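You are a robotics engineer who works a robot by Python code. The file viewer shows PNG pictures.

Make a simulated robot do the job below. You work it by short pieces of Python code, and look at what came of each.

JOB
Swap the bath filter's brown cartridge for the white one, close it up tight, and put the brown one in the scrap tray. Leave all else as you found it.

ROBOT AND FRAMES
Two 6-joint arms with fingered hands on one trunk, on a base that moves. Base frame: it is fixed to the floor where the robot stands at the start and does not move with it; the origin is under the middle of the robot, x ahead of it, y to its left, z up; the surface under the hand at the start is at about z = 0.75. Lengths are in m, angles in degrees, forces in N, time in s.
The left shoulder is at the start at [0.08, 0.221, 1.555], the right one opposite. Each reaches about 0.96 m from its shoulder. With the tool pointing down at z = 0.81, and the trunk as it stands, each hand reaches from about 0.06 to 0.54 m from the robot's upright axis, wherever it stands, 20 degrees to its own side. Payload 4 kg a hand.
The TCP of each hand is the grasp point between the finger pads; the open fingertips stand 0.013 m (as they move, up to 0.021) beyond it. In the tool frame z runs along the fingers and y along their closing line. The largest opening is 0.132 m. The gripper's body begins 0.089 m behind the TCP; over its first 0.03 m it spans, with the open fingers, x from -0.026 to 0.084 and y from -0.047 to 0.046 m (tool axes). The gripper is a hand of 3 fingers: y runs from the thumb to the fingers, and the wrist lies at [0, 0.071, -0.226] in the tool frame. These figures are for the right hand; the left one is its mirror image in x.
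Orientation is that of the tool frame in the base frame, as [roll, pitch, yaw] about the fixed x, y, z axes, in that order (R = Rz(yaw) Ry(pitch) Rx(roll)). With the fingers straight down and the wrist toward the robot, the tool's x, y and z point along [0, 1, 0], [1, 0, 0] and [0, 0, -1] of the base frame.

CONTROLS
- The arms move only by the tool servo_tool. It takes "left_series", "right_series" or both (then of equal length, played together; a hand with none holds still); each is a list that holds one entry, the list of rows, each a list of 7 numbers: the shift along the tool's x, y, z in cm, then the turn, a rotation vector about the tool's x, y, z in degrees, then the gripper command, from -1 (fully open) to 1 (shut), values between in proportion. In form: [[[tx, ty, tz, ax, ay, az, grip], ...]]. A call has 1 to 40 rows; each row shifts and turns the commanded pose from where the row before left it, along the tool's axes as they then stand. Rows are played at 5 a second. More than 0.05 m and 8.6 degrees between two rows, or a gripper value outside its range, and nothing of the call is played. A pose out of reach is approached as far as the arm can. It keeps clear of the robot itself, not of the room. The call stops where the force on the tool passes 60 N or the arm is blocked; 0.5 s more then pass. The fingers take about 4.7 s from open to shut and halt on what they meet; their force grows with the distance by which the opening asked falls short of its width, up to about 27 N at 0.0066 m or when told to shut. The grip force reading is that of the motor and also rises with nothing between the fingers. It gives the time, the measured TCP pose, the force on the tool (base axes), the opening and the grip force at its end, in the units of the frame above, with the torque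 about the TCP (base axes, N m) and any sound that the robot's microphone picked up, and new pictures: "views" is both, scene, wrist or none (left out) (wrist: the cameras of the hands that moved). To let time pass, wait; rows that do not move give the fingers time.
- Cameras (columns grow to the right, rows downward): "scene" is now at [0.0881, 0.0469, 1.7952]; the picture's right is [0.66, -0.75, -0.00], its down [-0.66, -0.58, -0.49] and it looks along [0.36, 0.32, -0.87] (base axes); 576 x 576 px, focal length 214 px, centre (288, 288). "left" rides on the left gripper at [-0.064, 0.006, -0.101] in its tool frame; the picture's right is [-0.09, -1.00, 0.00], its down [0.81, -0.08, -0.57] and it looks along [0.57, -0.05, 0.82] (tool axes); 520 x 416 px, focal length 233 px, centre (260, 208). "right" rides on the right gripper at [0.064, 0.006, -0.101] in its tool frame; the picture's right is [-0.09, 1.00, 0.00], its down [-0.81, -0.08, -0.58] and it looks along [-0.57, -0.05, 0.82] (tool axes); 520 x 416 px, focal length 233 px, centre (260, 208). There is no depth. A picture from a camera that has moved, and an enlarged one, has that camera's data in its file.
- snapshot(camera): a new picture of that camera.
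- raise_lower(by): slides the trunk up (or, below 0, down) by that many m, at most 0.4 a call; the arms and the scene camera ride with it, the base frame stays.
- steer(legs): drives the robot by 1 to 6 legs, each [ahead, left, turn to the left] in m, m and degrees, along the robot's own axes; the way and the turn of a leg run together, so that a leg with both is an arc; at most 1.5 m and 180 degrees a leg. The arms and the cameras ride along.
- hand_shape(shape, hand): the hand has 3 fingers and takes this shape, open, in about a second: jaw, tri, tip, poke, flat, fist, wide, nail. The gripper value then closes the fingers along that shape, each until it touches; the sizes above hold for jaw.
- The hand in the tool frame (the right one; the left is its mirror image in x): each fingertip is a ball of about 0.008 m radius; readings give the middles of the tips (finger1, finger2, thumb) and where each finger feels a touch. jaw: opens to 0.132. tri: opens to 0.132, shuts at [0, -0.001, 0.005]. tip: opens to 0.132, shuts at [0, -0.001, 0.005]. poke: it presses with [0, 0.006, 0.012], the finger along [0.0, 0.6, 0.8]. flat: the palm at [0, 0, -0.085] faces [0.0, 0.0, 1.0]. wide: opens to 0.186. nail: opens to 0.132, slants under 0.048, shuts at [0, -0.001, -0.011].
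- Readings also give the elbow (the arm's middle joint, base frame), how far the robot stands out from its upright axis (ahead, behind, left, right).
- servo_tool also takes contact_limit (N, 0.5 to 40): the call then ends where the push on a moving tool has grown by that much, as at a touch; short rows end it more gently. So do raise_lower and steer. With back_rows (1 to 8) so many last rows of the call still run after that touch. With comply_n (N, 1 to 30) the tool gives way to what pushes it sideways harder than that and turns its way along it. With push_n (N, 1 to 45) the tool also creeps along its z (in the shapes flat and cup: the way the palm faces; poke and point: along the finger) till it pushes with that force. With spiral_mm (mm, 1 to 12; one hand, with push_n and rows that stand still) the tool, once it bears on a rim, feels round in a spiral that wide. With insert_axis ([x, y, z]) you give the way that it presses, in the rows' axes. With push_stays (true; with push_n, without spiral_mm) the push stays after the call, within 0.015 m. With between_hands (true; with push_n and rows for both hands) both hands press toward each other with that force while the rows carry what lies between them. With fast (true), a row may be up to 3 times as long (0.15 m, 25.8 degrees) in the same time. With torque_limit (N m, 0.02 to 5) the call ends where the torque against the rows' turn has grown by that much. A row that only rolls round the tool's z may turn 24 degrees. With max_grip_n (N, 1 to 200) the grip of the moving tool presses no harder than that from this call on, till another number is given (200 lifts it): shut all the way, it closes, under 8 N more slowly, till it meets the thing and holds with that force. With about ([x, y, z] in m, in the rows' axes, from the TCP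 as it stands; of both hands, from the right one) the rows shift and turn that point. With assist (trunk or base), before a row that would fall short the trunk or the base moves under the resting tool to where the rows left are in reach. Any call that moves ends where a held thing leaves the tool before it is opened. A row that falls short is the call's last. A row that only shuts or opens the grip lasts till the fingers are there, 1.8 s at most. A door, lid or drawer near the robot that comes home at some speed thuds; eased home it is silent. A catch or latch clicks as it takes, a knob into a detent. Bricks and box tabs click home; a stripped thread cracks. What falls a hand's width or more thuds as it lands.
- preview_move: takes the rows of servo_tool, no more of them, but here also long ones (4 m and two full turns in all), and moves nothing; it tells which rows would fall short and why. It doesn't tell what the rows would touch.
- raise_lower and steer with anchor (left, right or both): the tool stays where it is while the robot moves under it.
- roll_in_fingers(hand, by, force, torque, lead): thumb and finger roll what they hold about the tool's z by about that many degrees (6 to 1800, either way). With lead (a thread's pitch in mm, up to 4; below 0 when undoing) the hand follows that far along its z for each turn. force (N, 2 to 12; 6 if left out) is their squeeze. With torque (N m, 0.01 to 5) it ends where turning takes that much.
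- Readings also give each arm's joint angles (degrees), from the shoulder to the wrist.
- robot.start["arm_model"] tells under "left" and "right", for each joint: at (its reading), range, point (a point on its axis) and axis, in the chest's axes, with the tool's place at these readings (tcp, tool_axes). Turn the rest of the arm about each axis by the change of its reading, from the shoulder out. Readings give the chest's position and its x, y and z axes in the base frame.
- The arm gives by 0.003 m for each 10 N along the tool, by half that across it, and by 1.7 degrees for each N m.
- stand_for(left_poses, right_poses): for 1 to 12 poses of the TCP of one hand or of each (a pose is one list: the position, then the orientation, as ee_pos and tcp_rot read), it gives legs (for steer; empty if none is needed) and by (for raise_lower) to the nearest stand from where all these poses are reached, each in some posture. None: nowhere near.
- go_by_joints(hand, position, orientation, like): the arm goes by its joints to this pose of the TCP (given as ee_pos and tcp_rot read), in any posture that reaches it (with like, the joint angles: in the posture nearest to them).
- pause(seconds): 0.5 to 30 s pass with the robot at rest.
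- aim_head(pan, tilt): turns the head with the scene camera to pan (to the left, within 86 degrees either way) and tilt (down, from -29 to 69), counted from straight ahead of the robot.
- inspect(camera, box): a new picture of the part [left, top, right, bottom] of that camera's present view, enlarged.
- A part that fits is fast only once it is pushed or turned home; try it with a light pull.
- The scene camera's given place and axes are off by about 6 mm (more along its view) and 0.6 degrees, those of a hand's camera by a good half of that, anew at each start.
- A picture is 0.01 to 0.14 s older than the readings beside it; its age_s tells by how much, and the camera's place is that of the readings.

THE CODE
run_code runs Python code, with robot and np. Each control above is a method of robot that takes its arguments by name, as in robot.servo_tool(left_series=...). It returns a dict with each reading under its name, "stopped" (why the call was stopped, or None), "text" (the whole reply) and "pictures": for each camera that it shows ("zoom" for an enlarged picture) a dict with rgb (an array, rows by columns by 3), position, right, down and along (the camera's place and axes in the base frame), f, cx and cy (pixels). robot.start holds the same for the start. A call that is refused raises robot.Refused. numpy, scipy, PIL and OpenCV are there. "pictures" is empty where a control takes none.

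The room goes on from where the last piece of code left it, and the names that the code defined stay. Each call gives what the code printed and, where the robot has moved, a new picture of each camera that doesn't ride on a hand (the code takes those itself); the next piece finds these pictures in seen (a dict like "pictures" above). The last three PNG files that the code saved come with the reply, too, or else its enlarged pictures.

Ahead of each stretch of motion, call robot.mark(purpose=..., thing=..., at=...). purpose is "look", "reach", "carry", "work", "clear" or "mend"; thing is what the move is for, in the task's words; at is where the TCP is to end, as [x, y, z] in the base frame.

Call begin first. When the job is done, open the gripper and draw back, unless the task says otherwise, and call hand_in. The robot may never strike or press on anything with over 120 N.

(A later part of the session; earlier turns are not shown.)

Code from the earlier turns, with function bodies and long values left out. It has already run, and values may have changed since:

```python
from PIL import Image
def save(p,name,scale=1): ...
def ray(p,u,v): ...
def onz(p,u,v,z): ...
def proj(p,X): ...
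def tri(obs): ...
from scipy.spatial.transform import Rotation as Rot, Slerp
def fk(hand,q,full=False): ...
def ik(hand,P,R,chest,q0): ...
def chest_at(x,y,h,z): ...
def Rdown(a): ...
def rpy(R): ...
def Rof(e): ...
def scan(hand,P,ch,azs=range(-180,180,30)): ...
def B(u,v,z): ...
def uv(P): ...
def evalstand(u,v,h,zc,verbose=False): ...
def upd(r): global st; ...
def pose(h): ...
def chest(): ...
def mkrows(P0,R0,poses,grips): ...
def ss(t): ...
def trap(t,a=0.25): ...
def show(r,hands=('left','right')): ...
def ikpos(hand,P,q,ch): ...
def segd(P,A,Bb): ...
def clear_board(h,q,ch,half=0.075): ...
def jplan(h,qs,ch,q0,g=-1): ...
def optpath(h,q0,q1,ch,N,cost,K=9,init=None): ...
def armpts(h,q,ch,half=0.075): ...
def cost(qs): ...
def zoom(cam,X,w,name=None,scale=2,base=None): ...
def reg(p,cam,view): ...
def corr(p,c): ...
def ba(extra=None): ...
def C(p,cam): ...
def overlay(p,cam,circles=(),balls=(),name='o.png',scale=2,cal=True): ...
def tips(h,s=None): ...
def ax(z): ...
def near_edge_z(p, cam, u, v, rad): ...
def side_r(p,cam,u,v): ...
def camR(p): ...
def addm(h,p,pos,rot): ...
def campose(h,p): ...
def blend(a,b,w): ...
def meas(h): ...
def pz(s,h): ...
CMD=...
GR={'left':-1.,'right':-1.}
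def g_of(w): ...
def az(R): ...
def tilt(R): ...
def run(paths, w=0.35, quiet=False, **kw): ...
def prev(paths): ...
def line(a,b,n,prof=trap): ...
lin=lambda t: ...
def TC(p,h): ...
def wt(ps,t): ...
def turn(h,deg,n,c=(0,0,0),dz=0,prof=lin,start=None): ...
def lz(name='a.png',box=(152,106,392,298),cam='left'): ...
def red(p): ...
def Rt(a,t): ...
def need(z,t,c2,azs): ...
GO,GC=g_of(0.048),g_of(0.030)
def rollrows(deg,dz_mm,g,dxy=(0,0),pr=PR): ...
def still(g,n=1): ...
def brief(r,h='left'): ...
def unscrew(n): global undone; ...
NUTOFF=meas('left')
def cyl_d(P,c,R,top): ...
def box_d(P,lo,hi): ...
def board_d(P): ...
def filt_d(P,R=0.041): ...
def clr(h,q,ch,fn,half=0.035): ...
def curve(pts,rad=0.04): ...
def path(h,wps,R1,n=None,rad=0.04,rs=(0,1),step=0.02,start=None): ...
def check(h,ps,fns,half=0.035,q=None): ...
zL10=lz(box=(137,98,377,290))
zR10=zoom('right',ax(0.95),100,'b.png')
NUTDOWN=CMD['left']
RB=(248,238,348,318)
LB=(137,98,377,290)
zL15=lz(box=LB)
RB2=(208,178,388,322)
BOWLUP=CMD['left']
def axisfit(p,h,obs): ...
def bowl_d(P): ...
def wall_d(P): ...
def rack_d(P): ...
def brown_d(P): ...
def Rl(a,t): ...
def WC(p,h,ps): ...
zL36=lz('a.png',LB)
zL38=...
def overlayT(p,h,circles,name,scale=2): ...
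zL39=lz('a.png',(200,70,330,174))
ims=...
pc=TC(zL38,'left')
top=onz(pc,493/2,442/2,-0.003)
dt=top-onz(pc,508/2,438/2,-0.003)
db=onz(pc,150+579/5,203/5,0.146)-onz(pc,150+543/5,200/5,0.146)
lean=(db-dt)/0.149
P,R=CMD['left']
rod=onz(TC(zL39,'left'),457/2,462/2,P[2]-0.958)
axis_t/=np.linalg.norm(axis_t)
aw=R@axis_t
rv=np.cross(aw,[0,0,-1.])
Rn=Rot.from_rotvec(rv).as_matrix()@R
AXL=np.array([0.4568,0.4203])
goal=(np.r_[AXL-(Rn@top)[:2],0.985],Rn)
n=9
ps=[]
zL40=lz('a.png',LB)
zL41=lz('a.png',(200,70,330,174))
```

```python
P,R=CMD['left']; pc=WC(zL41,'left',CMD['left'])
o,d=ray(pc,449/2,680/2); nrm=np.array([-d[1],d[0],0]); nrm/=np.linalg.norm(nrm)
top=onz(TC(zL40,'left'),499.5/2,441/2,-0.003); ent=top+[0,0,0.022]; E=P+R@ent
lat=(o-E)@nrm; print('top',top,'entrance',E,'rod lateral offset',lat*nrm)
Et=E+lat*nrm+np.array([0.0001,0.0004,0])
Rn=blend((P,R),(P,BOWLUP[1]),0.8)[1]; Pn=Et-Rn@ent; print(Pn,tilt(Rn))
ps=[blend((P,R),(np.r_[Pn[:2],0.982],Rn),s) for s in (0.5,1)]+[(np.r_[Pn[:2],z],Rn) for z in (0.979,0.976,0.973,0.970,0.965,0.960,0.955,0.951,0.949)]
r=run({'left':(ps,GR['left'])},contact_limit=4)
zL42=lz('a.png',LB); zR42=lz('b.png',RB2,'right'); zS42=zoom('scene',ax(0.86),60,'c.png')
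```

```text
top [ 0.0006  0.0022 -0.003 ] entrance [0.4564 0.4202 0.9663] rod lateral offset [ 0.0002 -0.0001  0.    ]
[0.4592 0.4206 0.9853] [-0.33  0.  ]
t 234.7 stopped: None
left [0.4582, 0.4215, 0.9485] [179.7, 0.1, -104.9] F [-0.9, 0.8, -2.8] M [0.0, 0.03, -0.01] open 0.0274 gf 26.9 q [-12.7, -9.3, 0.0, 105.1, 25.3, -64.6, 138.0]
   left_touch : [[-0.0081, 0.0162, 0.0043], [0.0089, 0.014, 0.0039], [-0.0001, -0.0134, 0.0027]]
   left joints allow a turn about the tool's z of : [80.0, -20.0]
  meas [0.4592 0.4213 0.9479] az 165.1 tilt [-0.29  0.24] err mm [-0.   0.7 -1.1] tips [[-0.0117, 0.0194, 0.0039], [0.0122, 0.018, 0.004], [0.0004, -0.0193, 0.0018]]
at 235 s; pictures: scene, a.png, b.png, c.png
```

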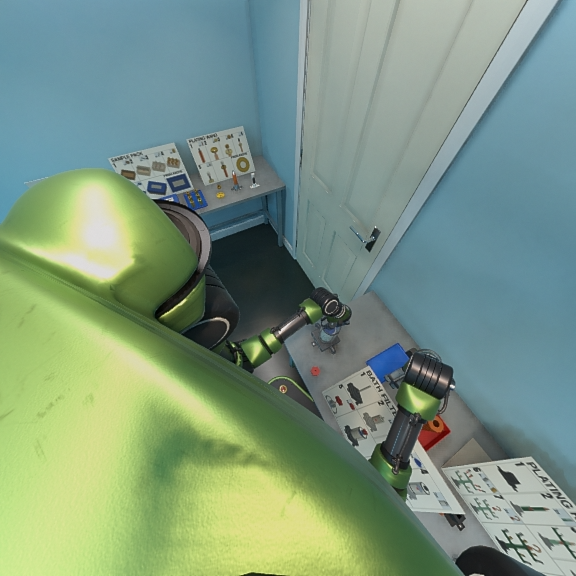

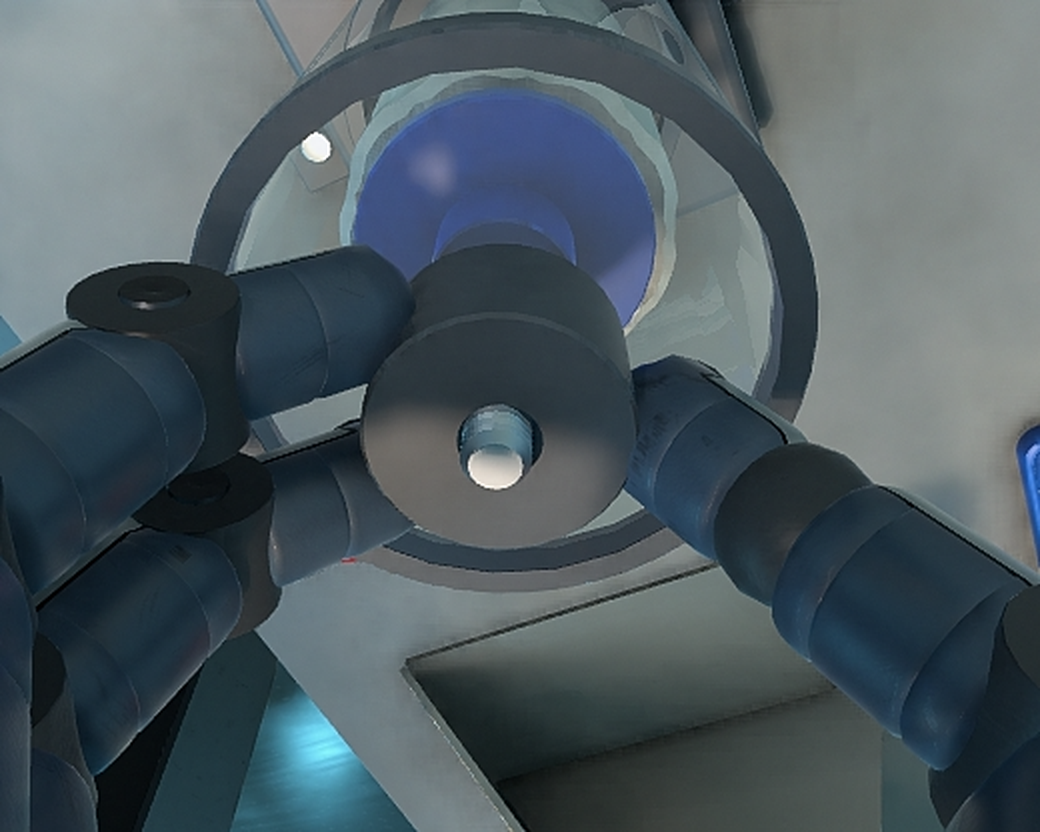

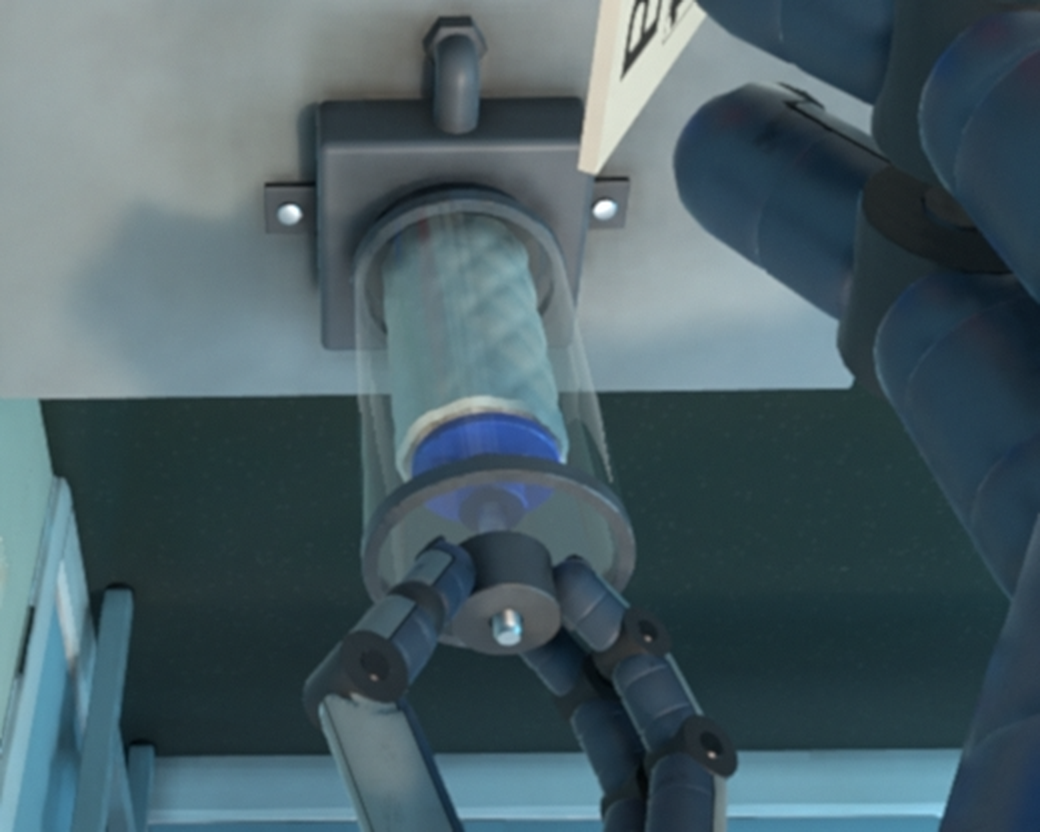

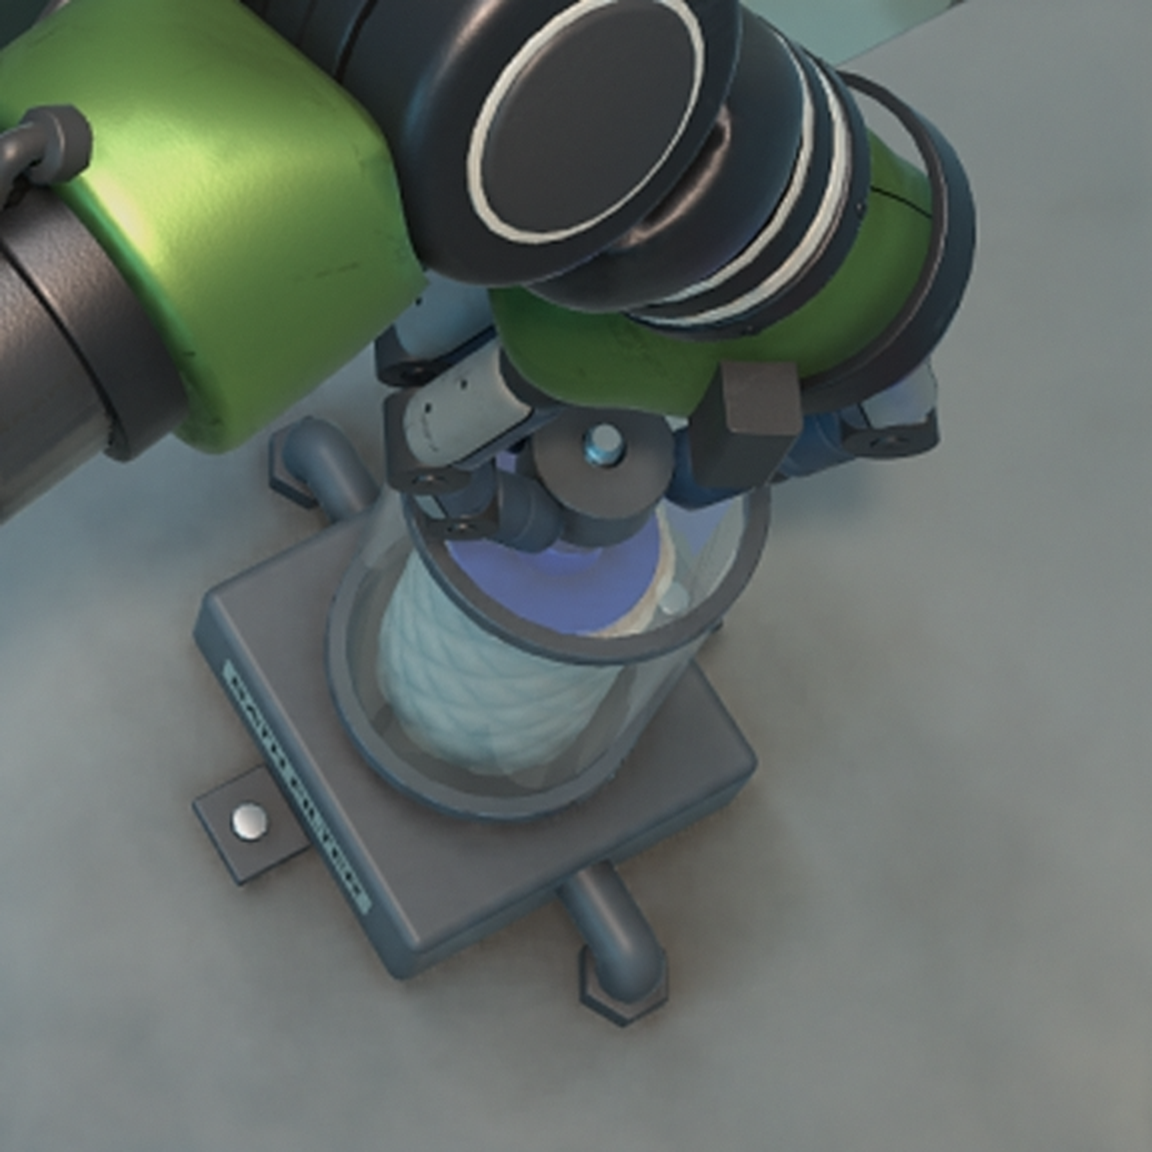

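```python
P,R=CMD['left']; Rn=Rot.from_euler('y',-0.4,degrees=True).as_matrix()@R; Pn=P+np.array([-0.0003,0,0])
ps=[(np.r_[Pn[:2],z],Rn) for z in np.arange(0.946,0.929,-0.002)]
r=run({'left':(ps,GR['left'])},contact_limit=8)
zL43=lz('a.png',LB); zR43=lz('b.png',RB2,'right'); zS43=zoom('scene',ax(0.86),60,'c.png')
```

```text
t 237.1 stopped: stopped in row 9 (left hand): the force on the tool changed by as much as was asked; the commanded pose now lies on the row's line, as far along as the tool got
left [0.459, 0.4191, 0.9353] [-179.9, 0.0, -104.9] F [-0.9, 1.0, 0.6] M [0.0, 0.01, 0.01] open 0.0278 gf 27.4 q [-12.6, -9.3, 0.0, 102.9, 26.2, -62.3, 136.6]
   left_touch : [[-0.0082, 0.016, 0.004], [0.0085, 0.0133, 0.0043], [0.0002, -0.0137, 0.0022]]
   left joints allow a turn about the tool's z of : [80.0, -20.0]
   stopped in row 9 (left hand) : the force on the tool changed by as much as was asked; the commanded pose now lies on the row's line, as far along as the tool got
  meas [0.4597 0.4193 0.9352] az 165.1 tilt [0.1  0.05] err mm [ 0.8 -1.5  5.2] tips [[-0.0117, 0.0194, 0.0039], [0.0122, 0.018, 0.004], [0.0004, -0.0187, 0.0033]]
at 237 s; pictures: scene, a.png, b.png, c.png
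```

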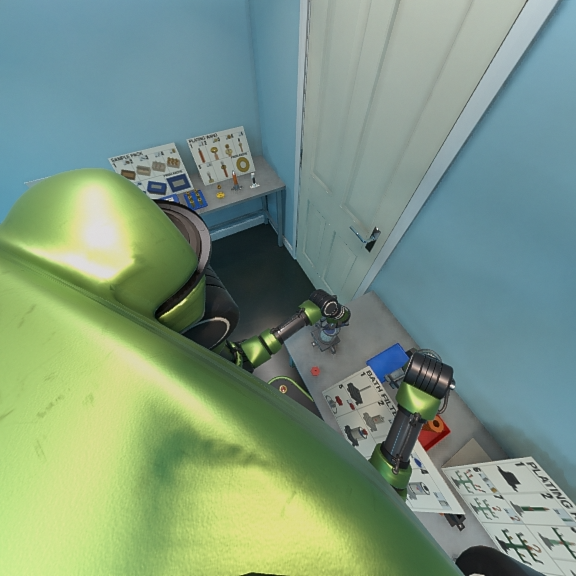

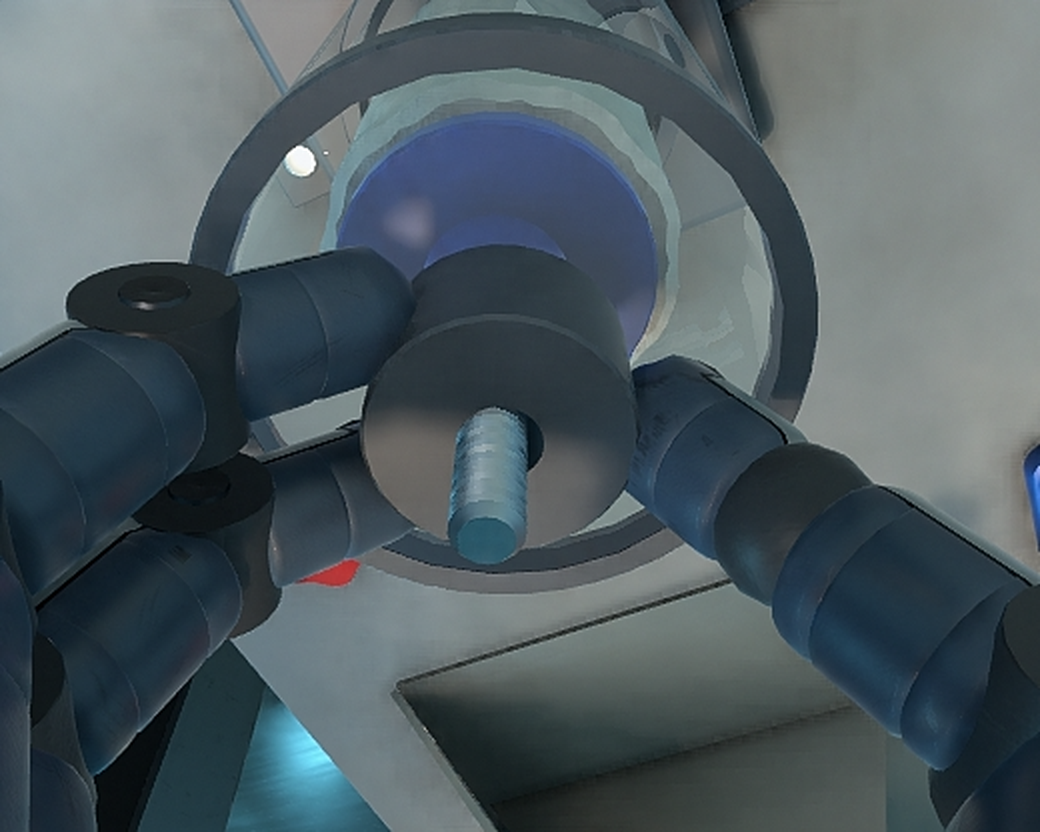

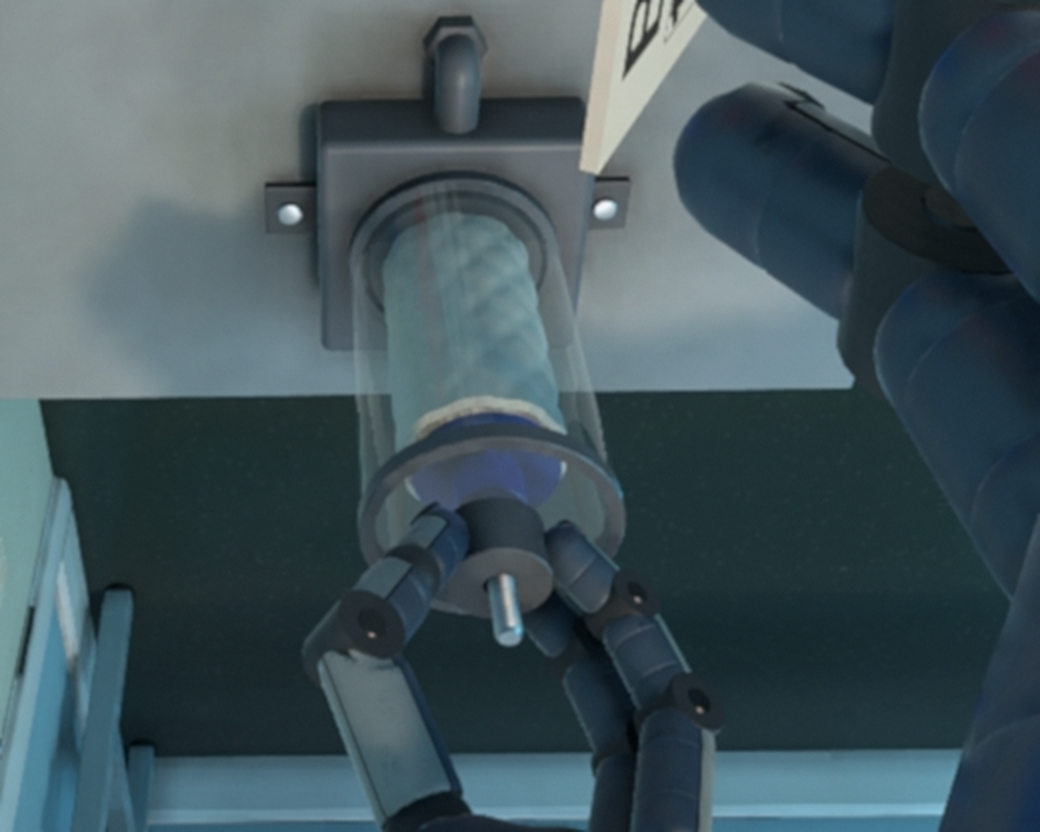

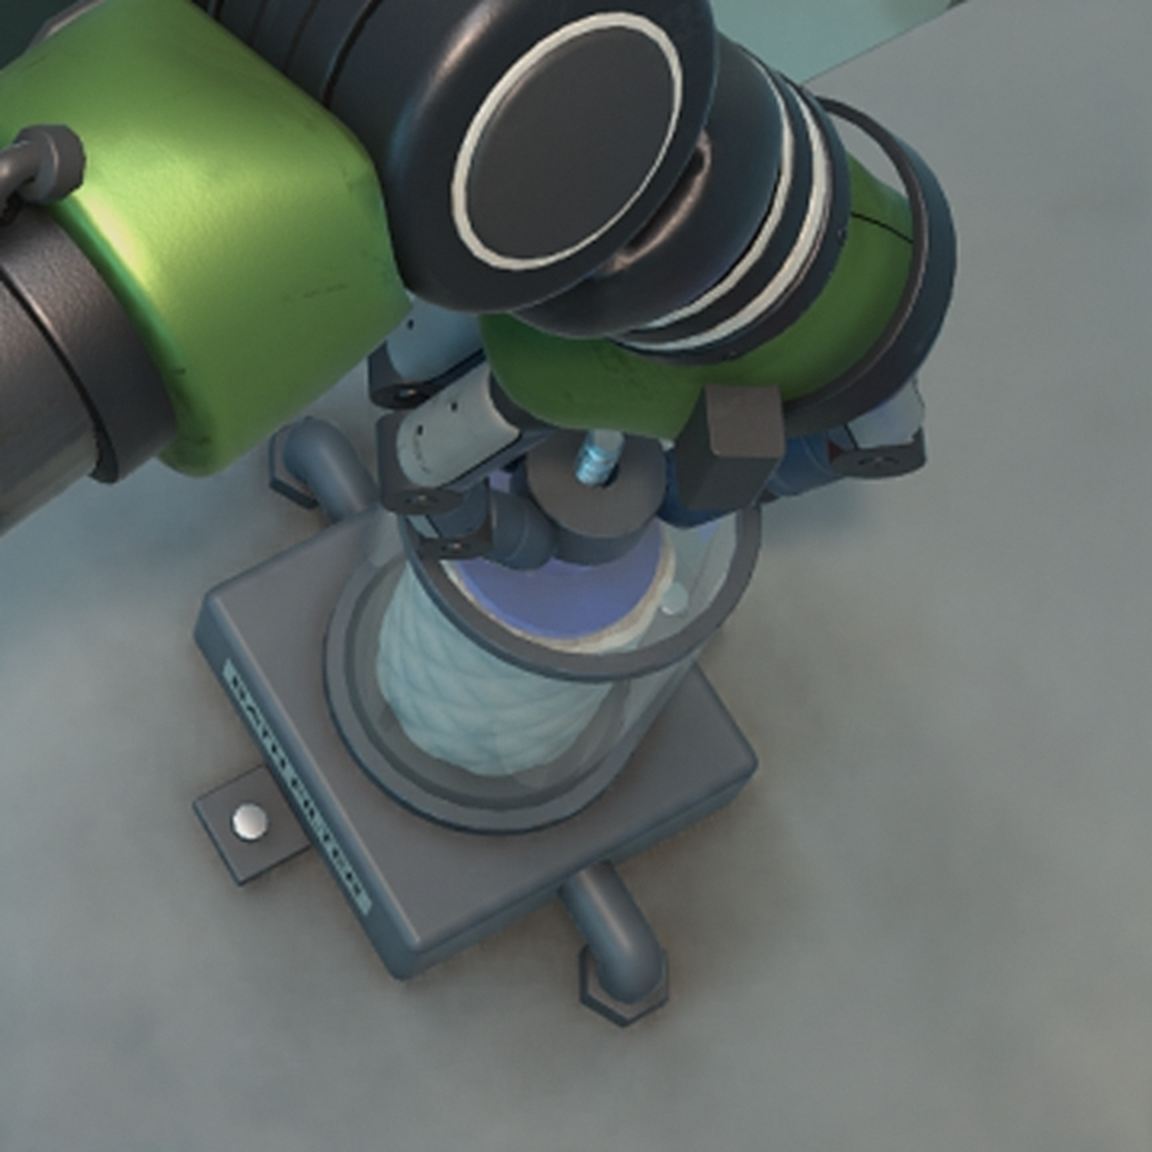

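```python
robot.mark(purpose='clear',thing="bath filter's clear bowl",at=[0.459,0.42,1.0])
r=run({'left':([CMD['left']],g_of(0.044))},quiet=True)
zL44=lz('c.png',LB)
robot.mark(purpose='reach',thing="bath filter's red nut",at=[float(x) for x in NUTDOWN[0]])
G=NUTDOWN[0]+NUTDOWN[1]@[0.0007,0,0]
ps=path('left',[np.r_[CMD['left'][0][:2],1.0],np.r_[G[:2],1.0],np.r_[G[:2],0.769]],NUTDOWN[1],rad=[0.025,0.07],rs=(0.15,0.6),step=0.021)
check('left',ps[4:],[filt_d,board_d])
r=run({'left':(ps,list(np.interp(np.arange(len(ps)),[0,4],[g_of(.045),g_of(.052)])))})
zL45=lz('a.png',LB); zR45=lz('b.png',RB,'right')
```

```text
min (ik, obstacles.., other arm) [-0.     0.028  0.036  0.131] at [ 6  0 10  6] q end [-37. -18.   0.  80.  27. -27. 141.]
t 243.1 stopped: None
left [0.3621, 0.2854, 0.7693] [179.5, -0.1, -110.3] F [-0.8, -0.4, -0.3] M [0.02, 0.01, -0.01] open 0.0519 gf 0.2 q [-36.7, -18.5, 0.0, 81.1, 26.8, -27.1, 141.1]
   left joints allow a turn about the tool's z of : [330.0, 0.0]
  meas [0.3624 0.286  0.7689] az 159.7 tilt [-0.52  0.1 ] err mm [-1.3  2.5 -0.1] tips [[-0.0112, 0.0341, 0.0052], [0.0118, 0.032, 0.005], [-0.0003, -0.0338, 0.0037]]
at 243 s; pictures: scene, c.png, a.png, b.png
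```

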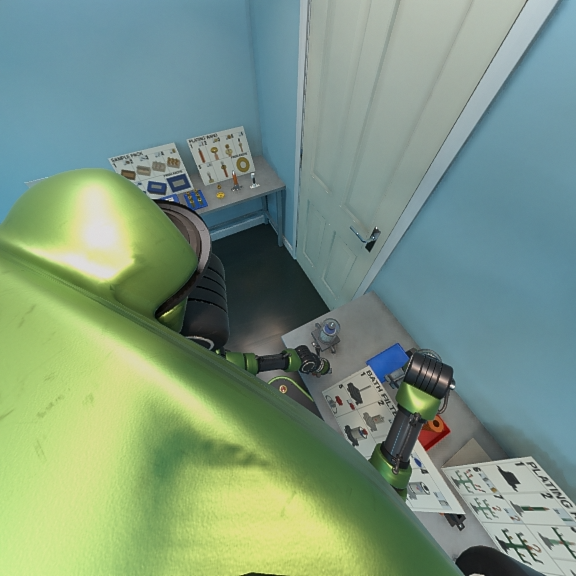

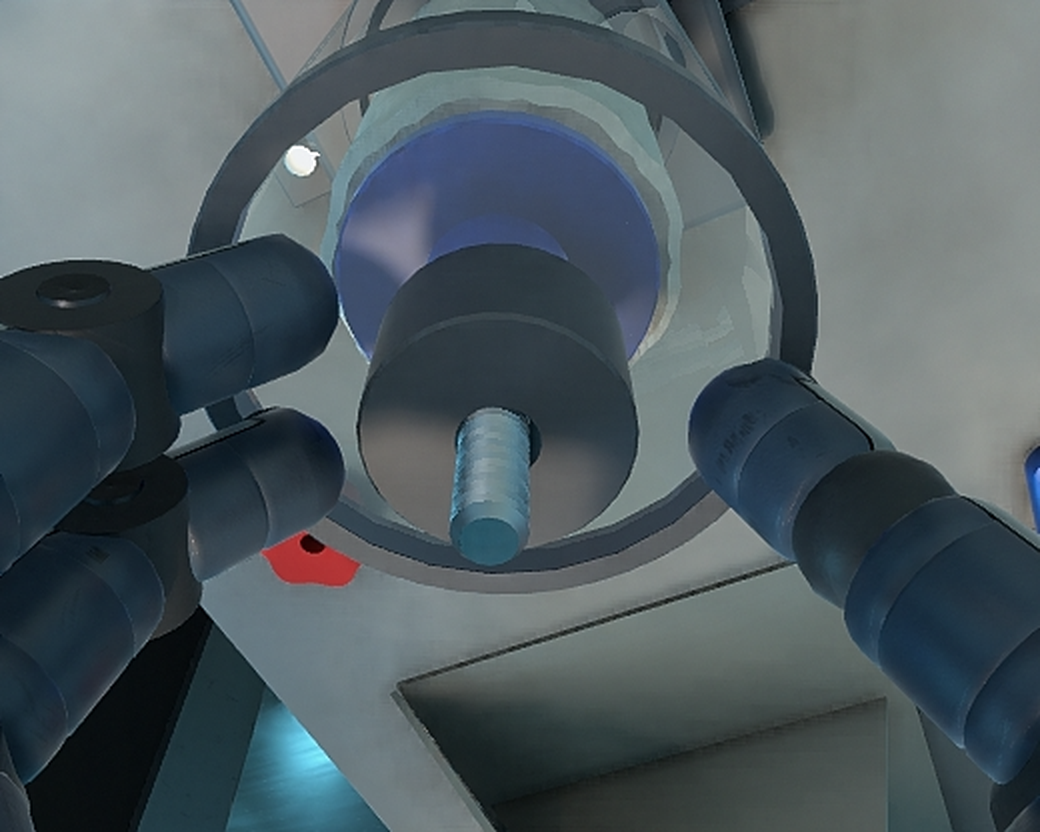

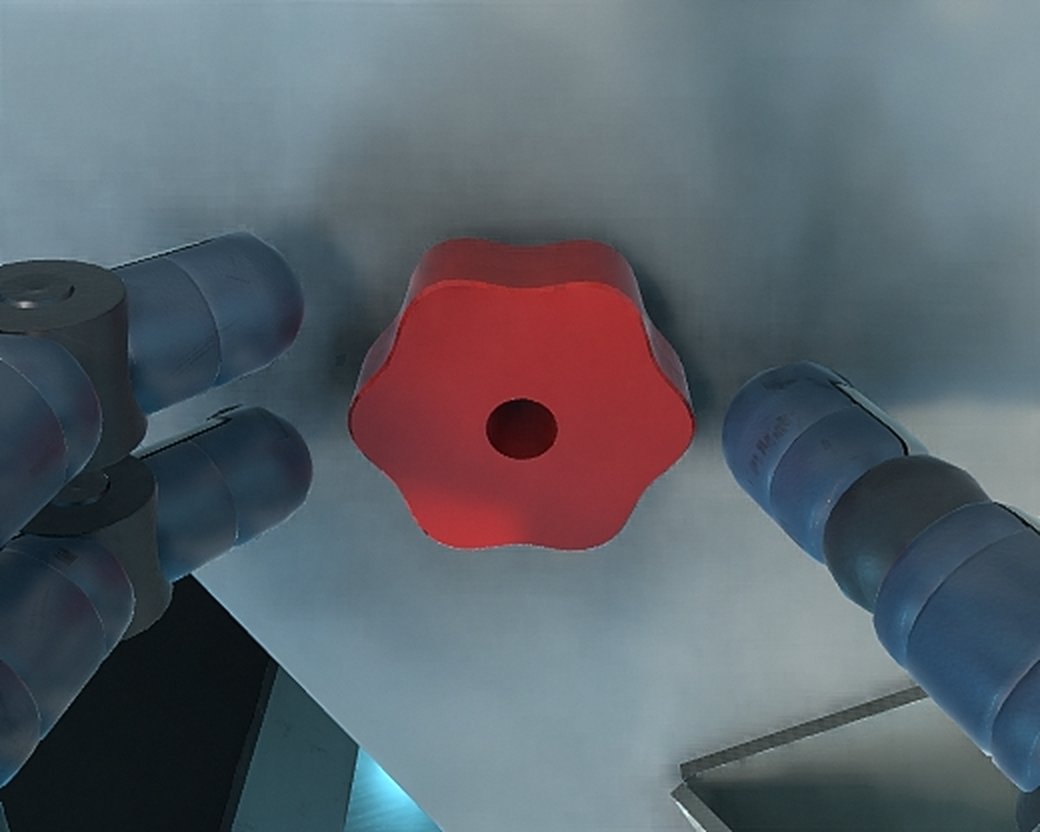

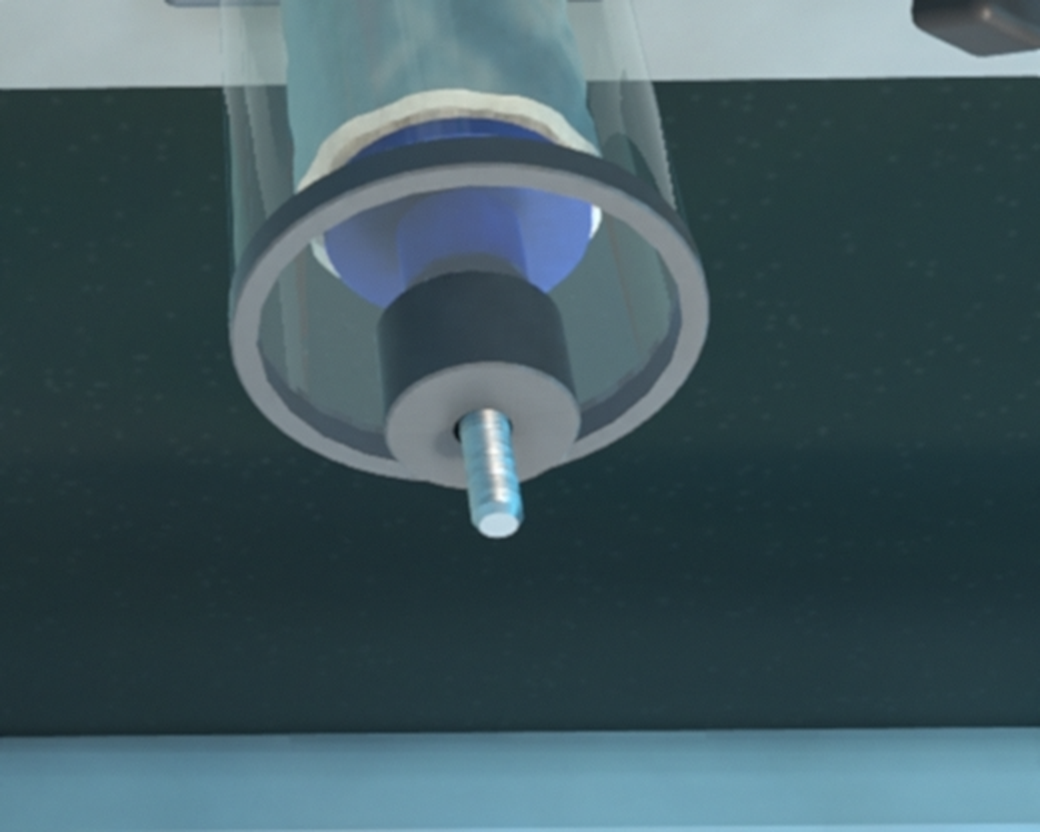

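```python
P,R=CMD['left']; c=onz(TC(zL45,'left'),522/2,429/2,P[2]-0.767); ref=onz(TC(zL10,'left'),505.5/2,449/2,-0.002); print(c,ref)
Rn=Rdown(159.8); goal=(np.r_[(P+R@c-Rn@[0.001,0.0012,0])[:2],0.7655],Rn)
ps=line(CMD['left'],goal,2,lin); ps+=[ps[-1]]*3
r=run({'left':(ps,[g_of(.05),g_of(.047)]+[GC]*3)},max_grip_n=16)
zL46=lz('c.png',LB)
robot.mark(purpose='carry',thing="bath filter's red nut",at=[0.4585,0.423,0.962])
if r['left_gripper_force']>8 and 0.032<r['left_opening']<0.04:
    T=np.array([0.4585,0.4228])
    ps=path('left',[np.r_[CMD['left'][0][:2],1.003],np.r_[T,1.003],np.r_[T,0.980]],Rdown(186.5),rad=[0.07,0.02],rs=(0.45,0.92),step=0.02)
    r=run({'left':(ps,GC)})
    zL47=lz('a.png',LB); zR47=lz('b.png',(246,245,346,325),'right'); print({k:zR10[k] for k in ('f','cx','cy')},{k:zR47[k] for k in ('f','cx','cy')})
```

```text
[ 0.0018 -0.0005  0.002 ] [ 0.0023  0.0014 -0.002 ]
t 245.1 stopped: None
left [0.364, 0.2826, 0.7668] [-180.0, 0.0, -110.3] F [-0.6, 0.4, -0.8] M [0.01, -0.05, 0.02] open 0.0355 gf 16.0 q [-36.9, -18.1, 0.0, 80.1, 27.8, -26.1, 140.3]
   left_mean force : [-0.05, 0.47, -0.04]
   left_touch : [[-0.0093, 0.0209, 0.005], [0.0106, 0.02, 0.0056], [-0.0014, -0.019, 0.0025]]
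   right_mean force : [-0.14, 0.01, 0.34]
   left joints allow a turn about the tool's z of : [330.0, 0.0]
  meas [0.3641 0.2828 0.7665] az 159.7 tilt [-0.02  0.01] err mm [-0.4 -0.2  1. ] tips [[-0.012, 0.0258, 0.0048], [0.0123, 0.0259, 0.0049], [-0.0005, -0.0245, 0.0028]]
t 249.5 stopped: None
left [0.4569, 0.4236, 0.9806] [-179.9, -0.1, -83.6] F [-0.1, -0.3, 0.3] M [-0.02, 0.02, 0.03] open 0.0355 gf 16.3 q [-16.1, -10.9, 0.0, 111.7, 9.2, -61.7, 165.8]
   left_touch : [[-0.009, 0.0208, 0.0049], [0.0098, 0.0199, 0.0053], [-0.0011, -0.0187, 0.0034]]
   left joints allow a turn about the tool's z of : [90.0, 0.0]
  meas [0.458  0.4247 0.9803] az -173.6 tilt [0.1 0. ] err mm [-0.5  1.9  0.3] tips [[-0.012, 0.0258, 0.0048], [0.0123, 0.0259, 0.0049], [-0.0005, -0.0245, 0.0028]]
{'f': 1209.6, 'cx': 78.0, 'cy': -176.8} {'f': 1209.6, 'cx': 72.8, 'cy': -192.4}
at 249 s; pictures: scene, c.png, a.png, b.png
```

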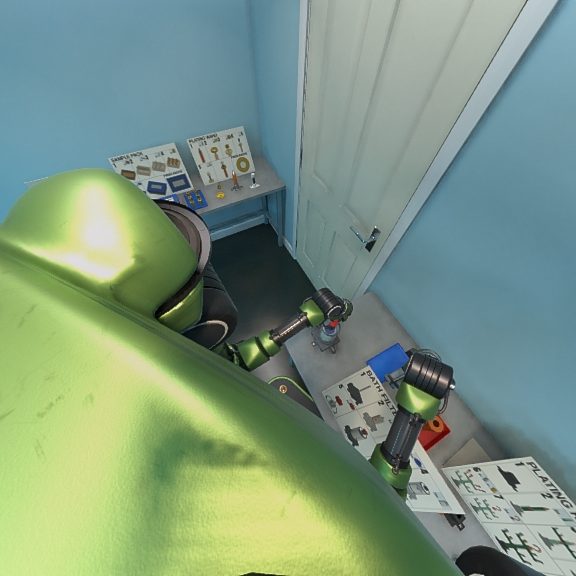

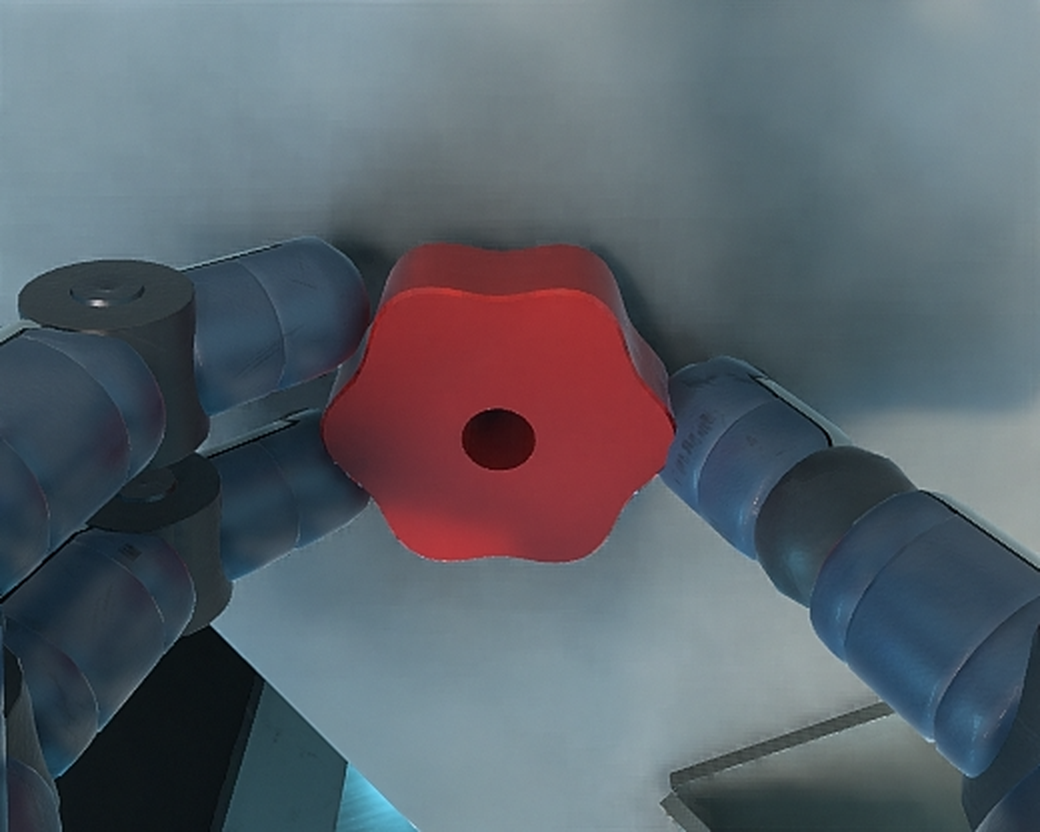

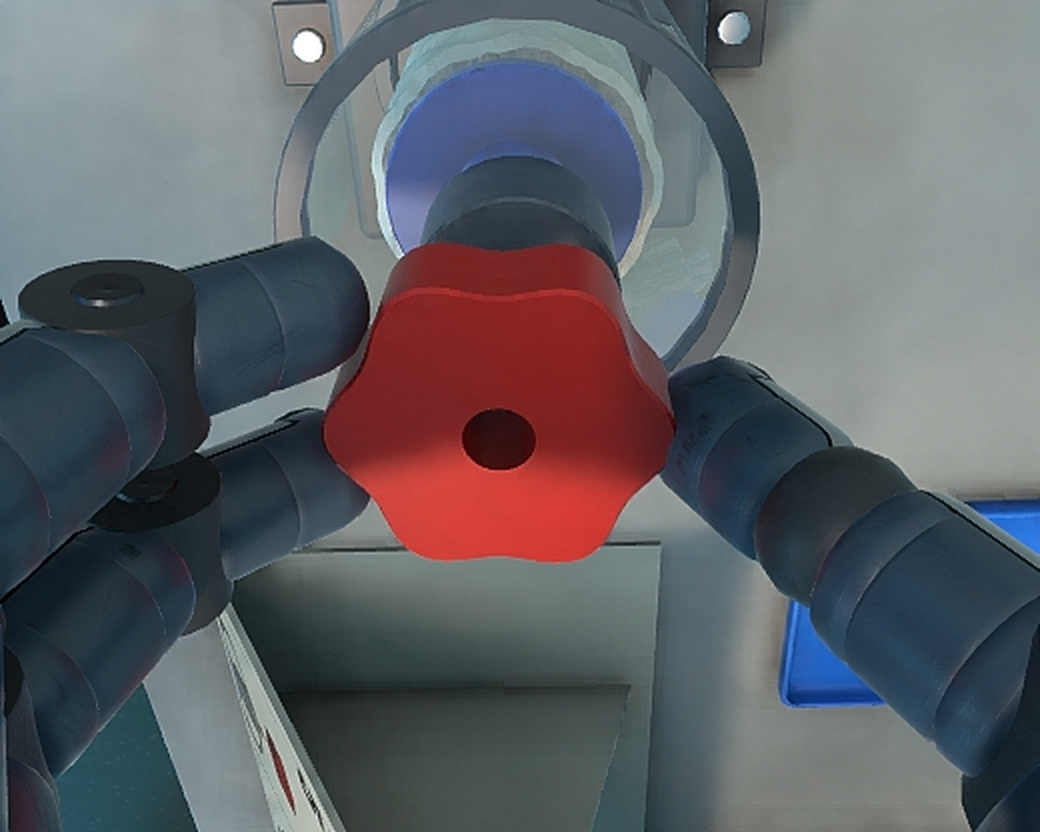

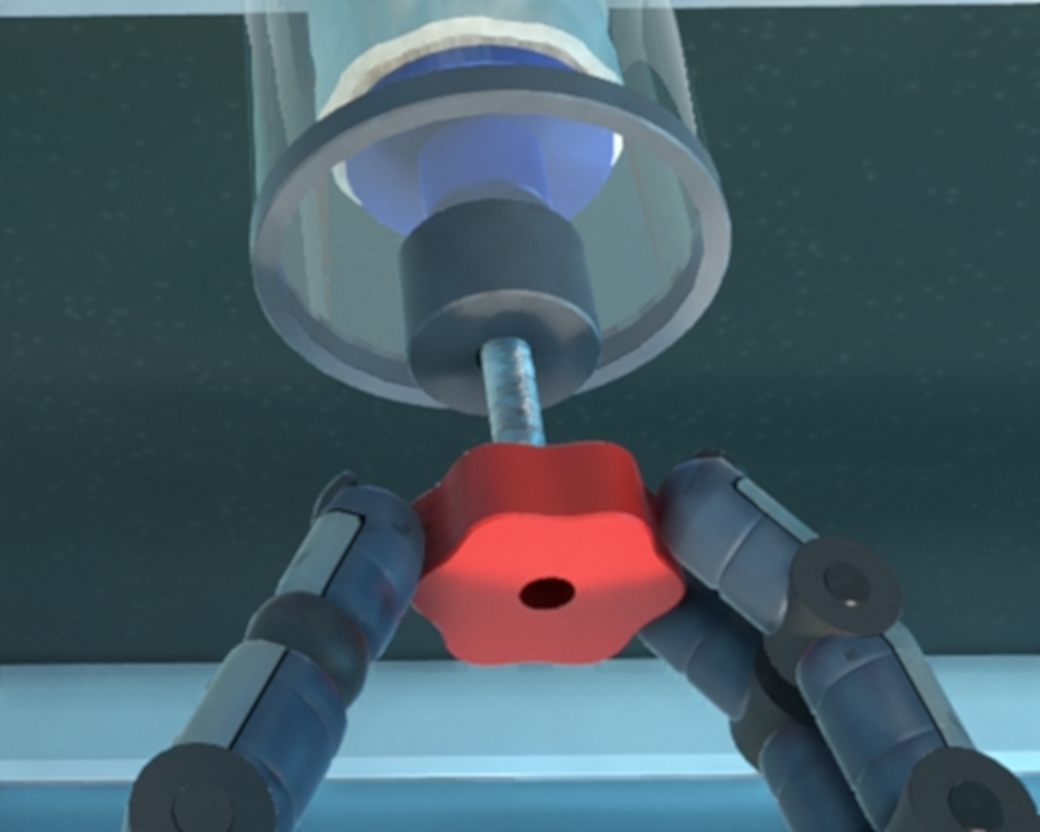

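```python
def rel(zl,hole_l,edge_l,zr,hole_r,rod_r,ps):
    pl=WC(zl,'left',ps); pr=C(zr,'right'); A=np.array([0.457,0.4215,0.9395])
    # shift each camera so that the boss lies where it should
    e=onz(pl,edge_l[0]/2,edge_l[1]/2,0.9395); d=(e-pl['position'])[:2]; d/=np.linalg.norm(d); c=e+np.r_[d,0]*0.0155
    pl={**pl,'position':pl['position']+(A-c)}
    c2=onz(pr,rod_r[0]/2,rod_r[1]/2,0.9395); pr={**pr,'position':pr['position']+(A-c2)}
    X,res=tri([(pl,hole_l[0]/2,hole_l[1]/2),(pr,hole_r[0]/2,hole_r[1]/2)]); return (X-A)*1000,res,c
ref=rel(zL10,(505.5,449),(513,182),zR10,(559,616),(523,395),(np.array([0.4583,0.4222,0.9797]),NUTOFF[1])); print(ref)
now=rel(zL47,(499,439),(516,197),zR47,(547,593),(505,358),CMD['left']); print(now)
zS47=zoom('scene',ax(0.96),48,'c.png')
```

```text
(array([ 0.8042, -2.3946, 41.9418]), [0.0003, 0.0003], array([0.4561, 0.4219, 0.9395]))
(array([-1.5229,  0.6912, 41.8779]), [0.0, 0.0], array([0.4577, 0.4211, 0.9395]))
at 249 s; pictures: c.png
```

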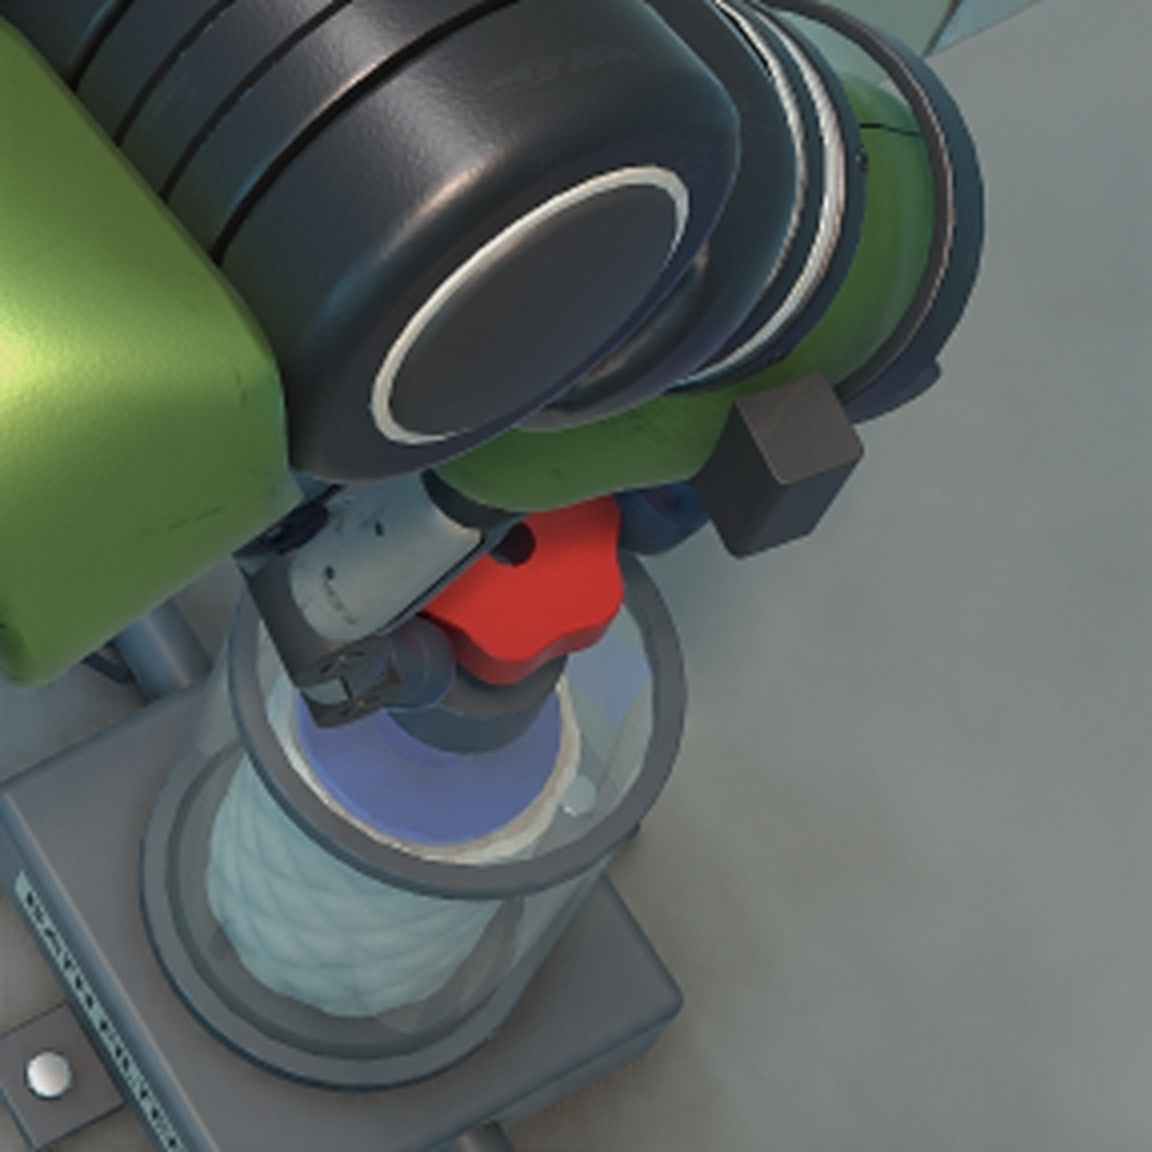

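```python
P,R=CMD['left']; Pn=P+np.array([0.0018,-0.0017,0])
ps=[(np.r_[Pn[:2],z],R) for z in (0.979,0.977,0.975,0.973,0.970,0.967,0.965,0.963,0.9615,0.960,0.9585)]
r=run({'left':(ps,GC)},contact_limit=3.5)
RB4=(246,243,346,323); zL48=lz('a.png',LB); zR48=lz('b.png',RB4,'right')
```

```text
t 252.1 stopped: stopped in row 11 (left hand): the force on the tool changed by as much as was asked; the commanded pose now lies on the row's line, as far along as the tool got
left [0.4591, 0.4218, 0.9624] [-180.0, 0.0, -83.6] F [-2.0, 1.1, 0.9] M [0.02, 0.05, -0.01] open 0.0344 gf 16.1 q [-16.5, -10.8, 0.0, 108.7, 9.1, -58.7, 165.7]
   left_touch : [[-0.0096, 0.0211, 0.0048], [0.0099, 0.02, 0.0047], [-0.0012, -0.0189, 0.0045]]
   left joints allow a turn about the tool's z of : [100.0, 0.0]
   stopped in row 11 (left hand) : the force on the tool changed by as much as was asked; the commanded pose now lies on the row's line, as far along as the tool got
  meas [0.4597 0.4229 0.9614] az -173.6 tilt [-0.02  0.04] err mm [-0.4  1.1  2.9] tips [[-0.012, 0.0258, 0.0048], [0.0123, 0.0259, 0.0049], [-0.0006, -0.0248, 0.0039]]
at 252 s; pictures: scene, a.png, b.png
```

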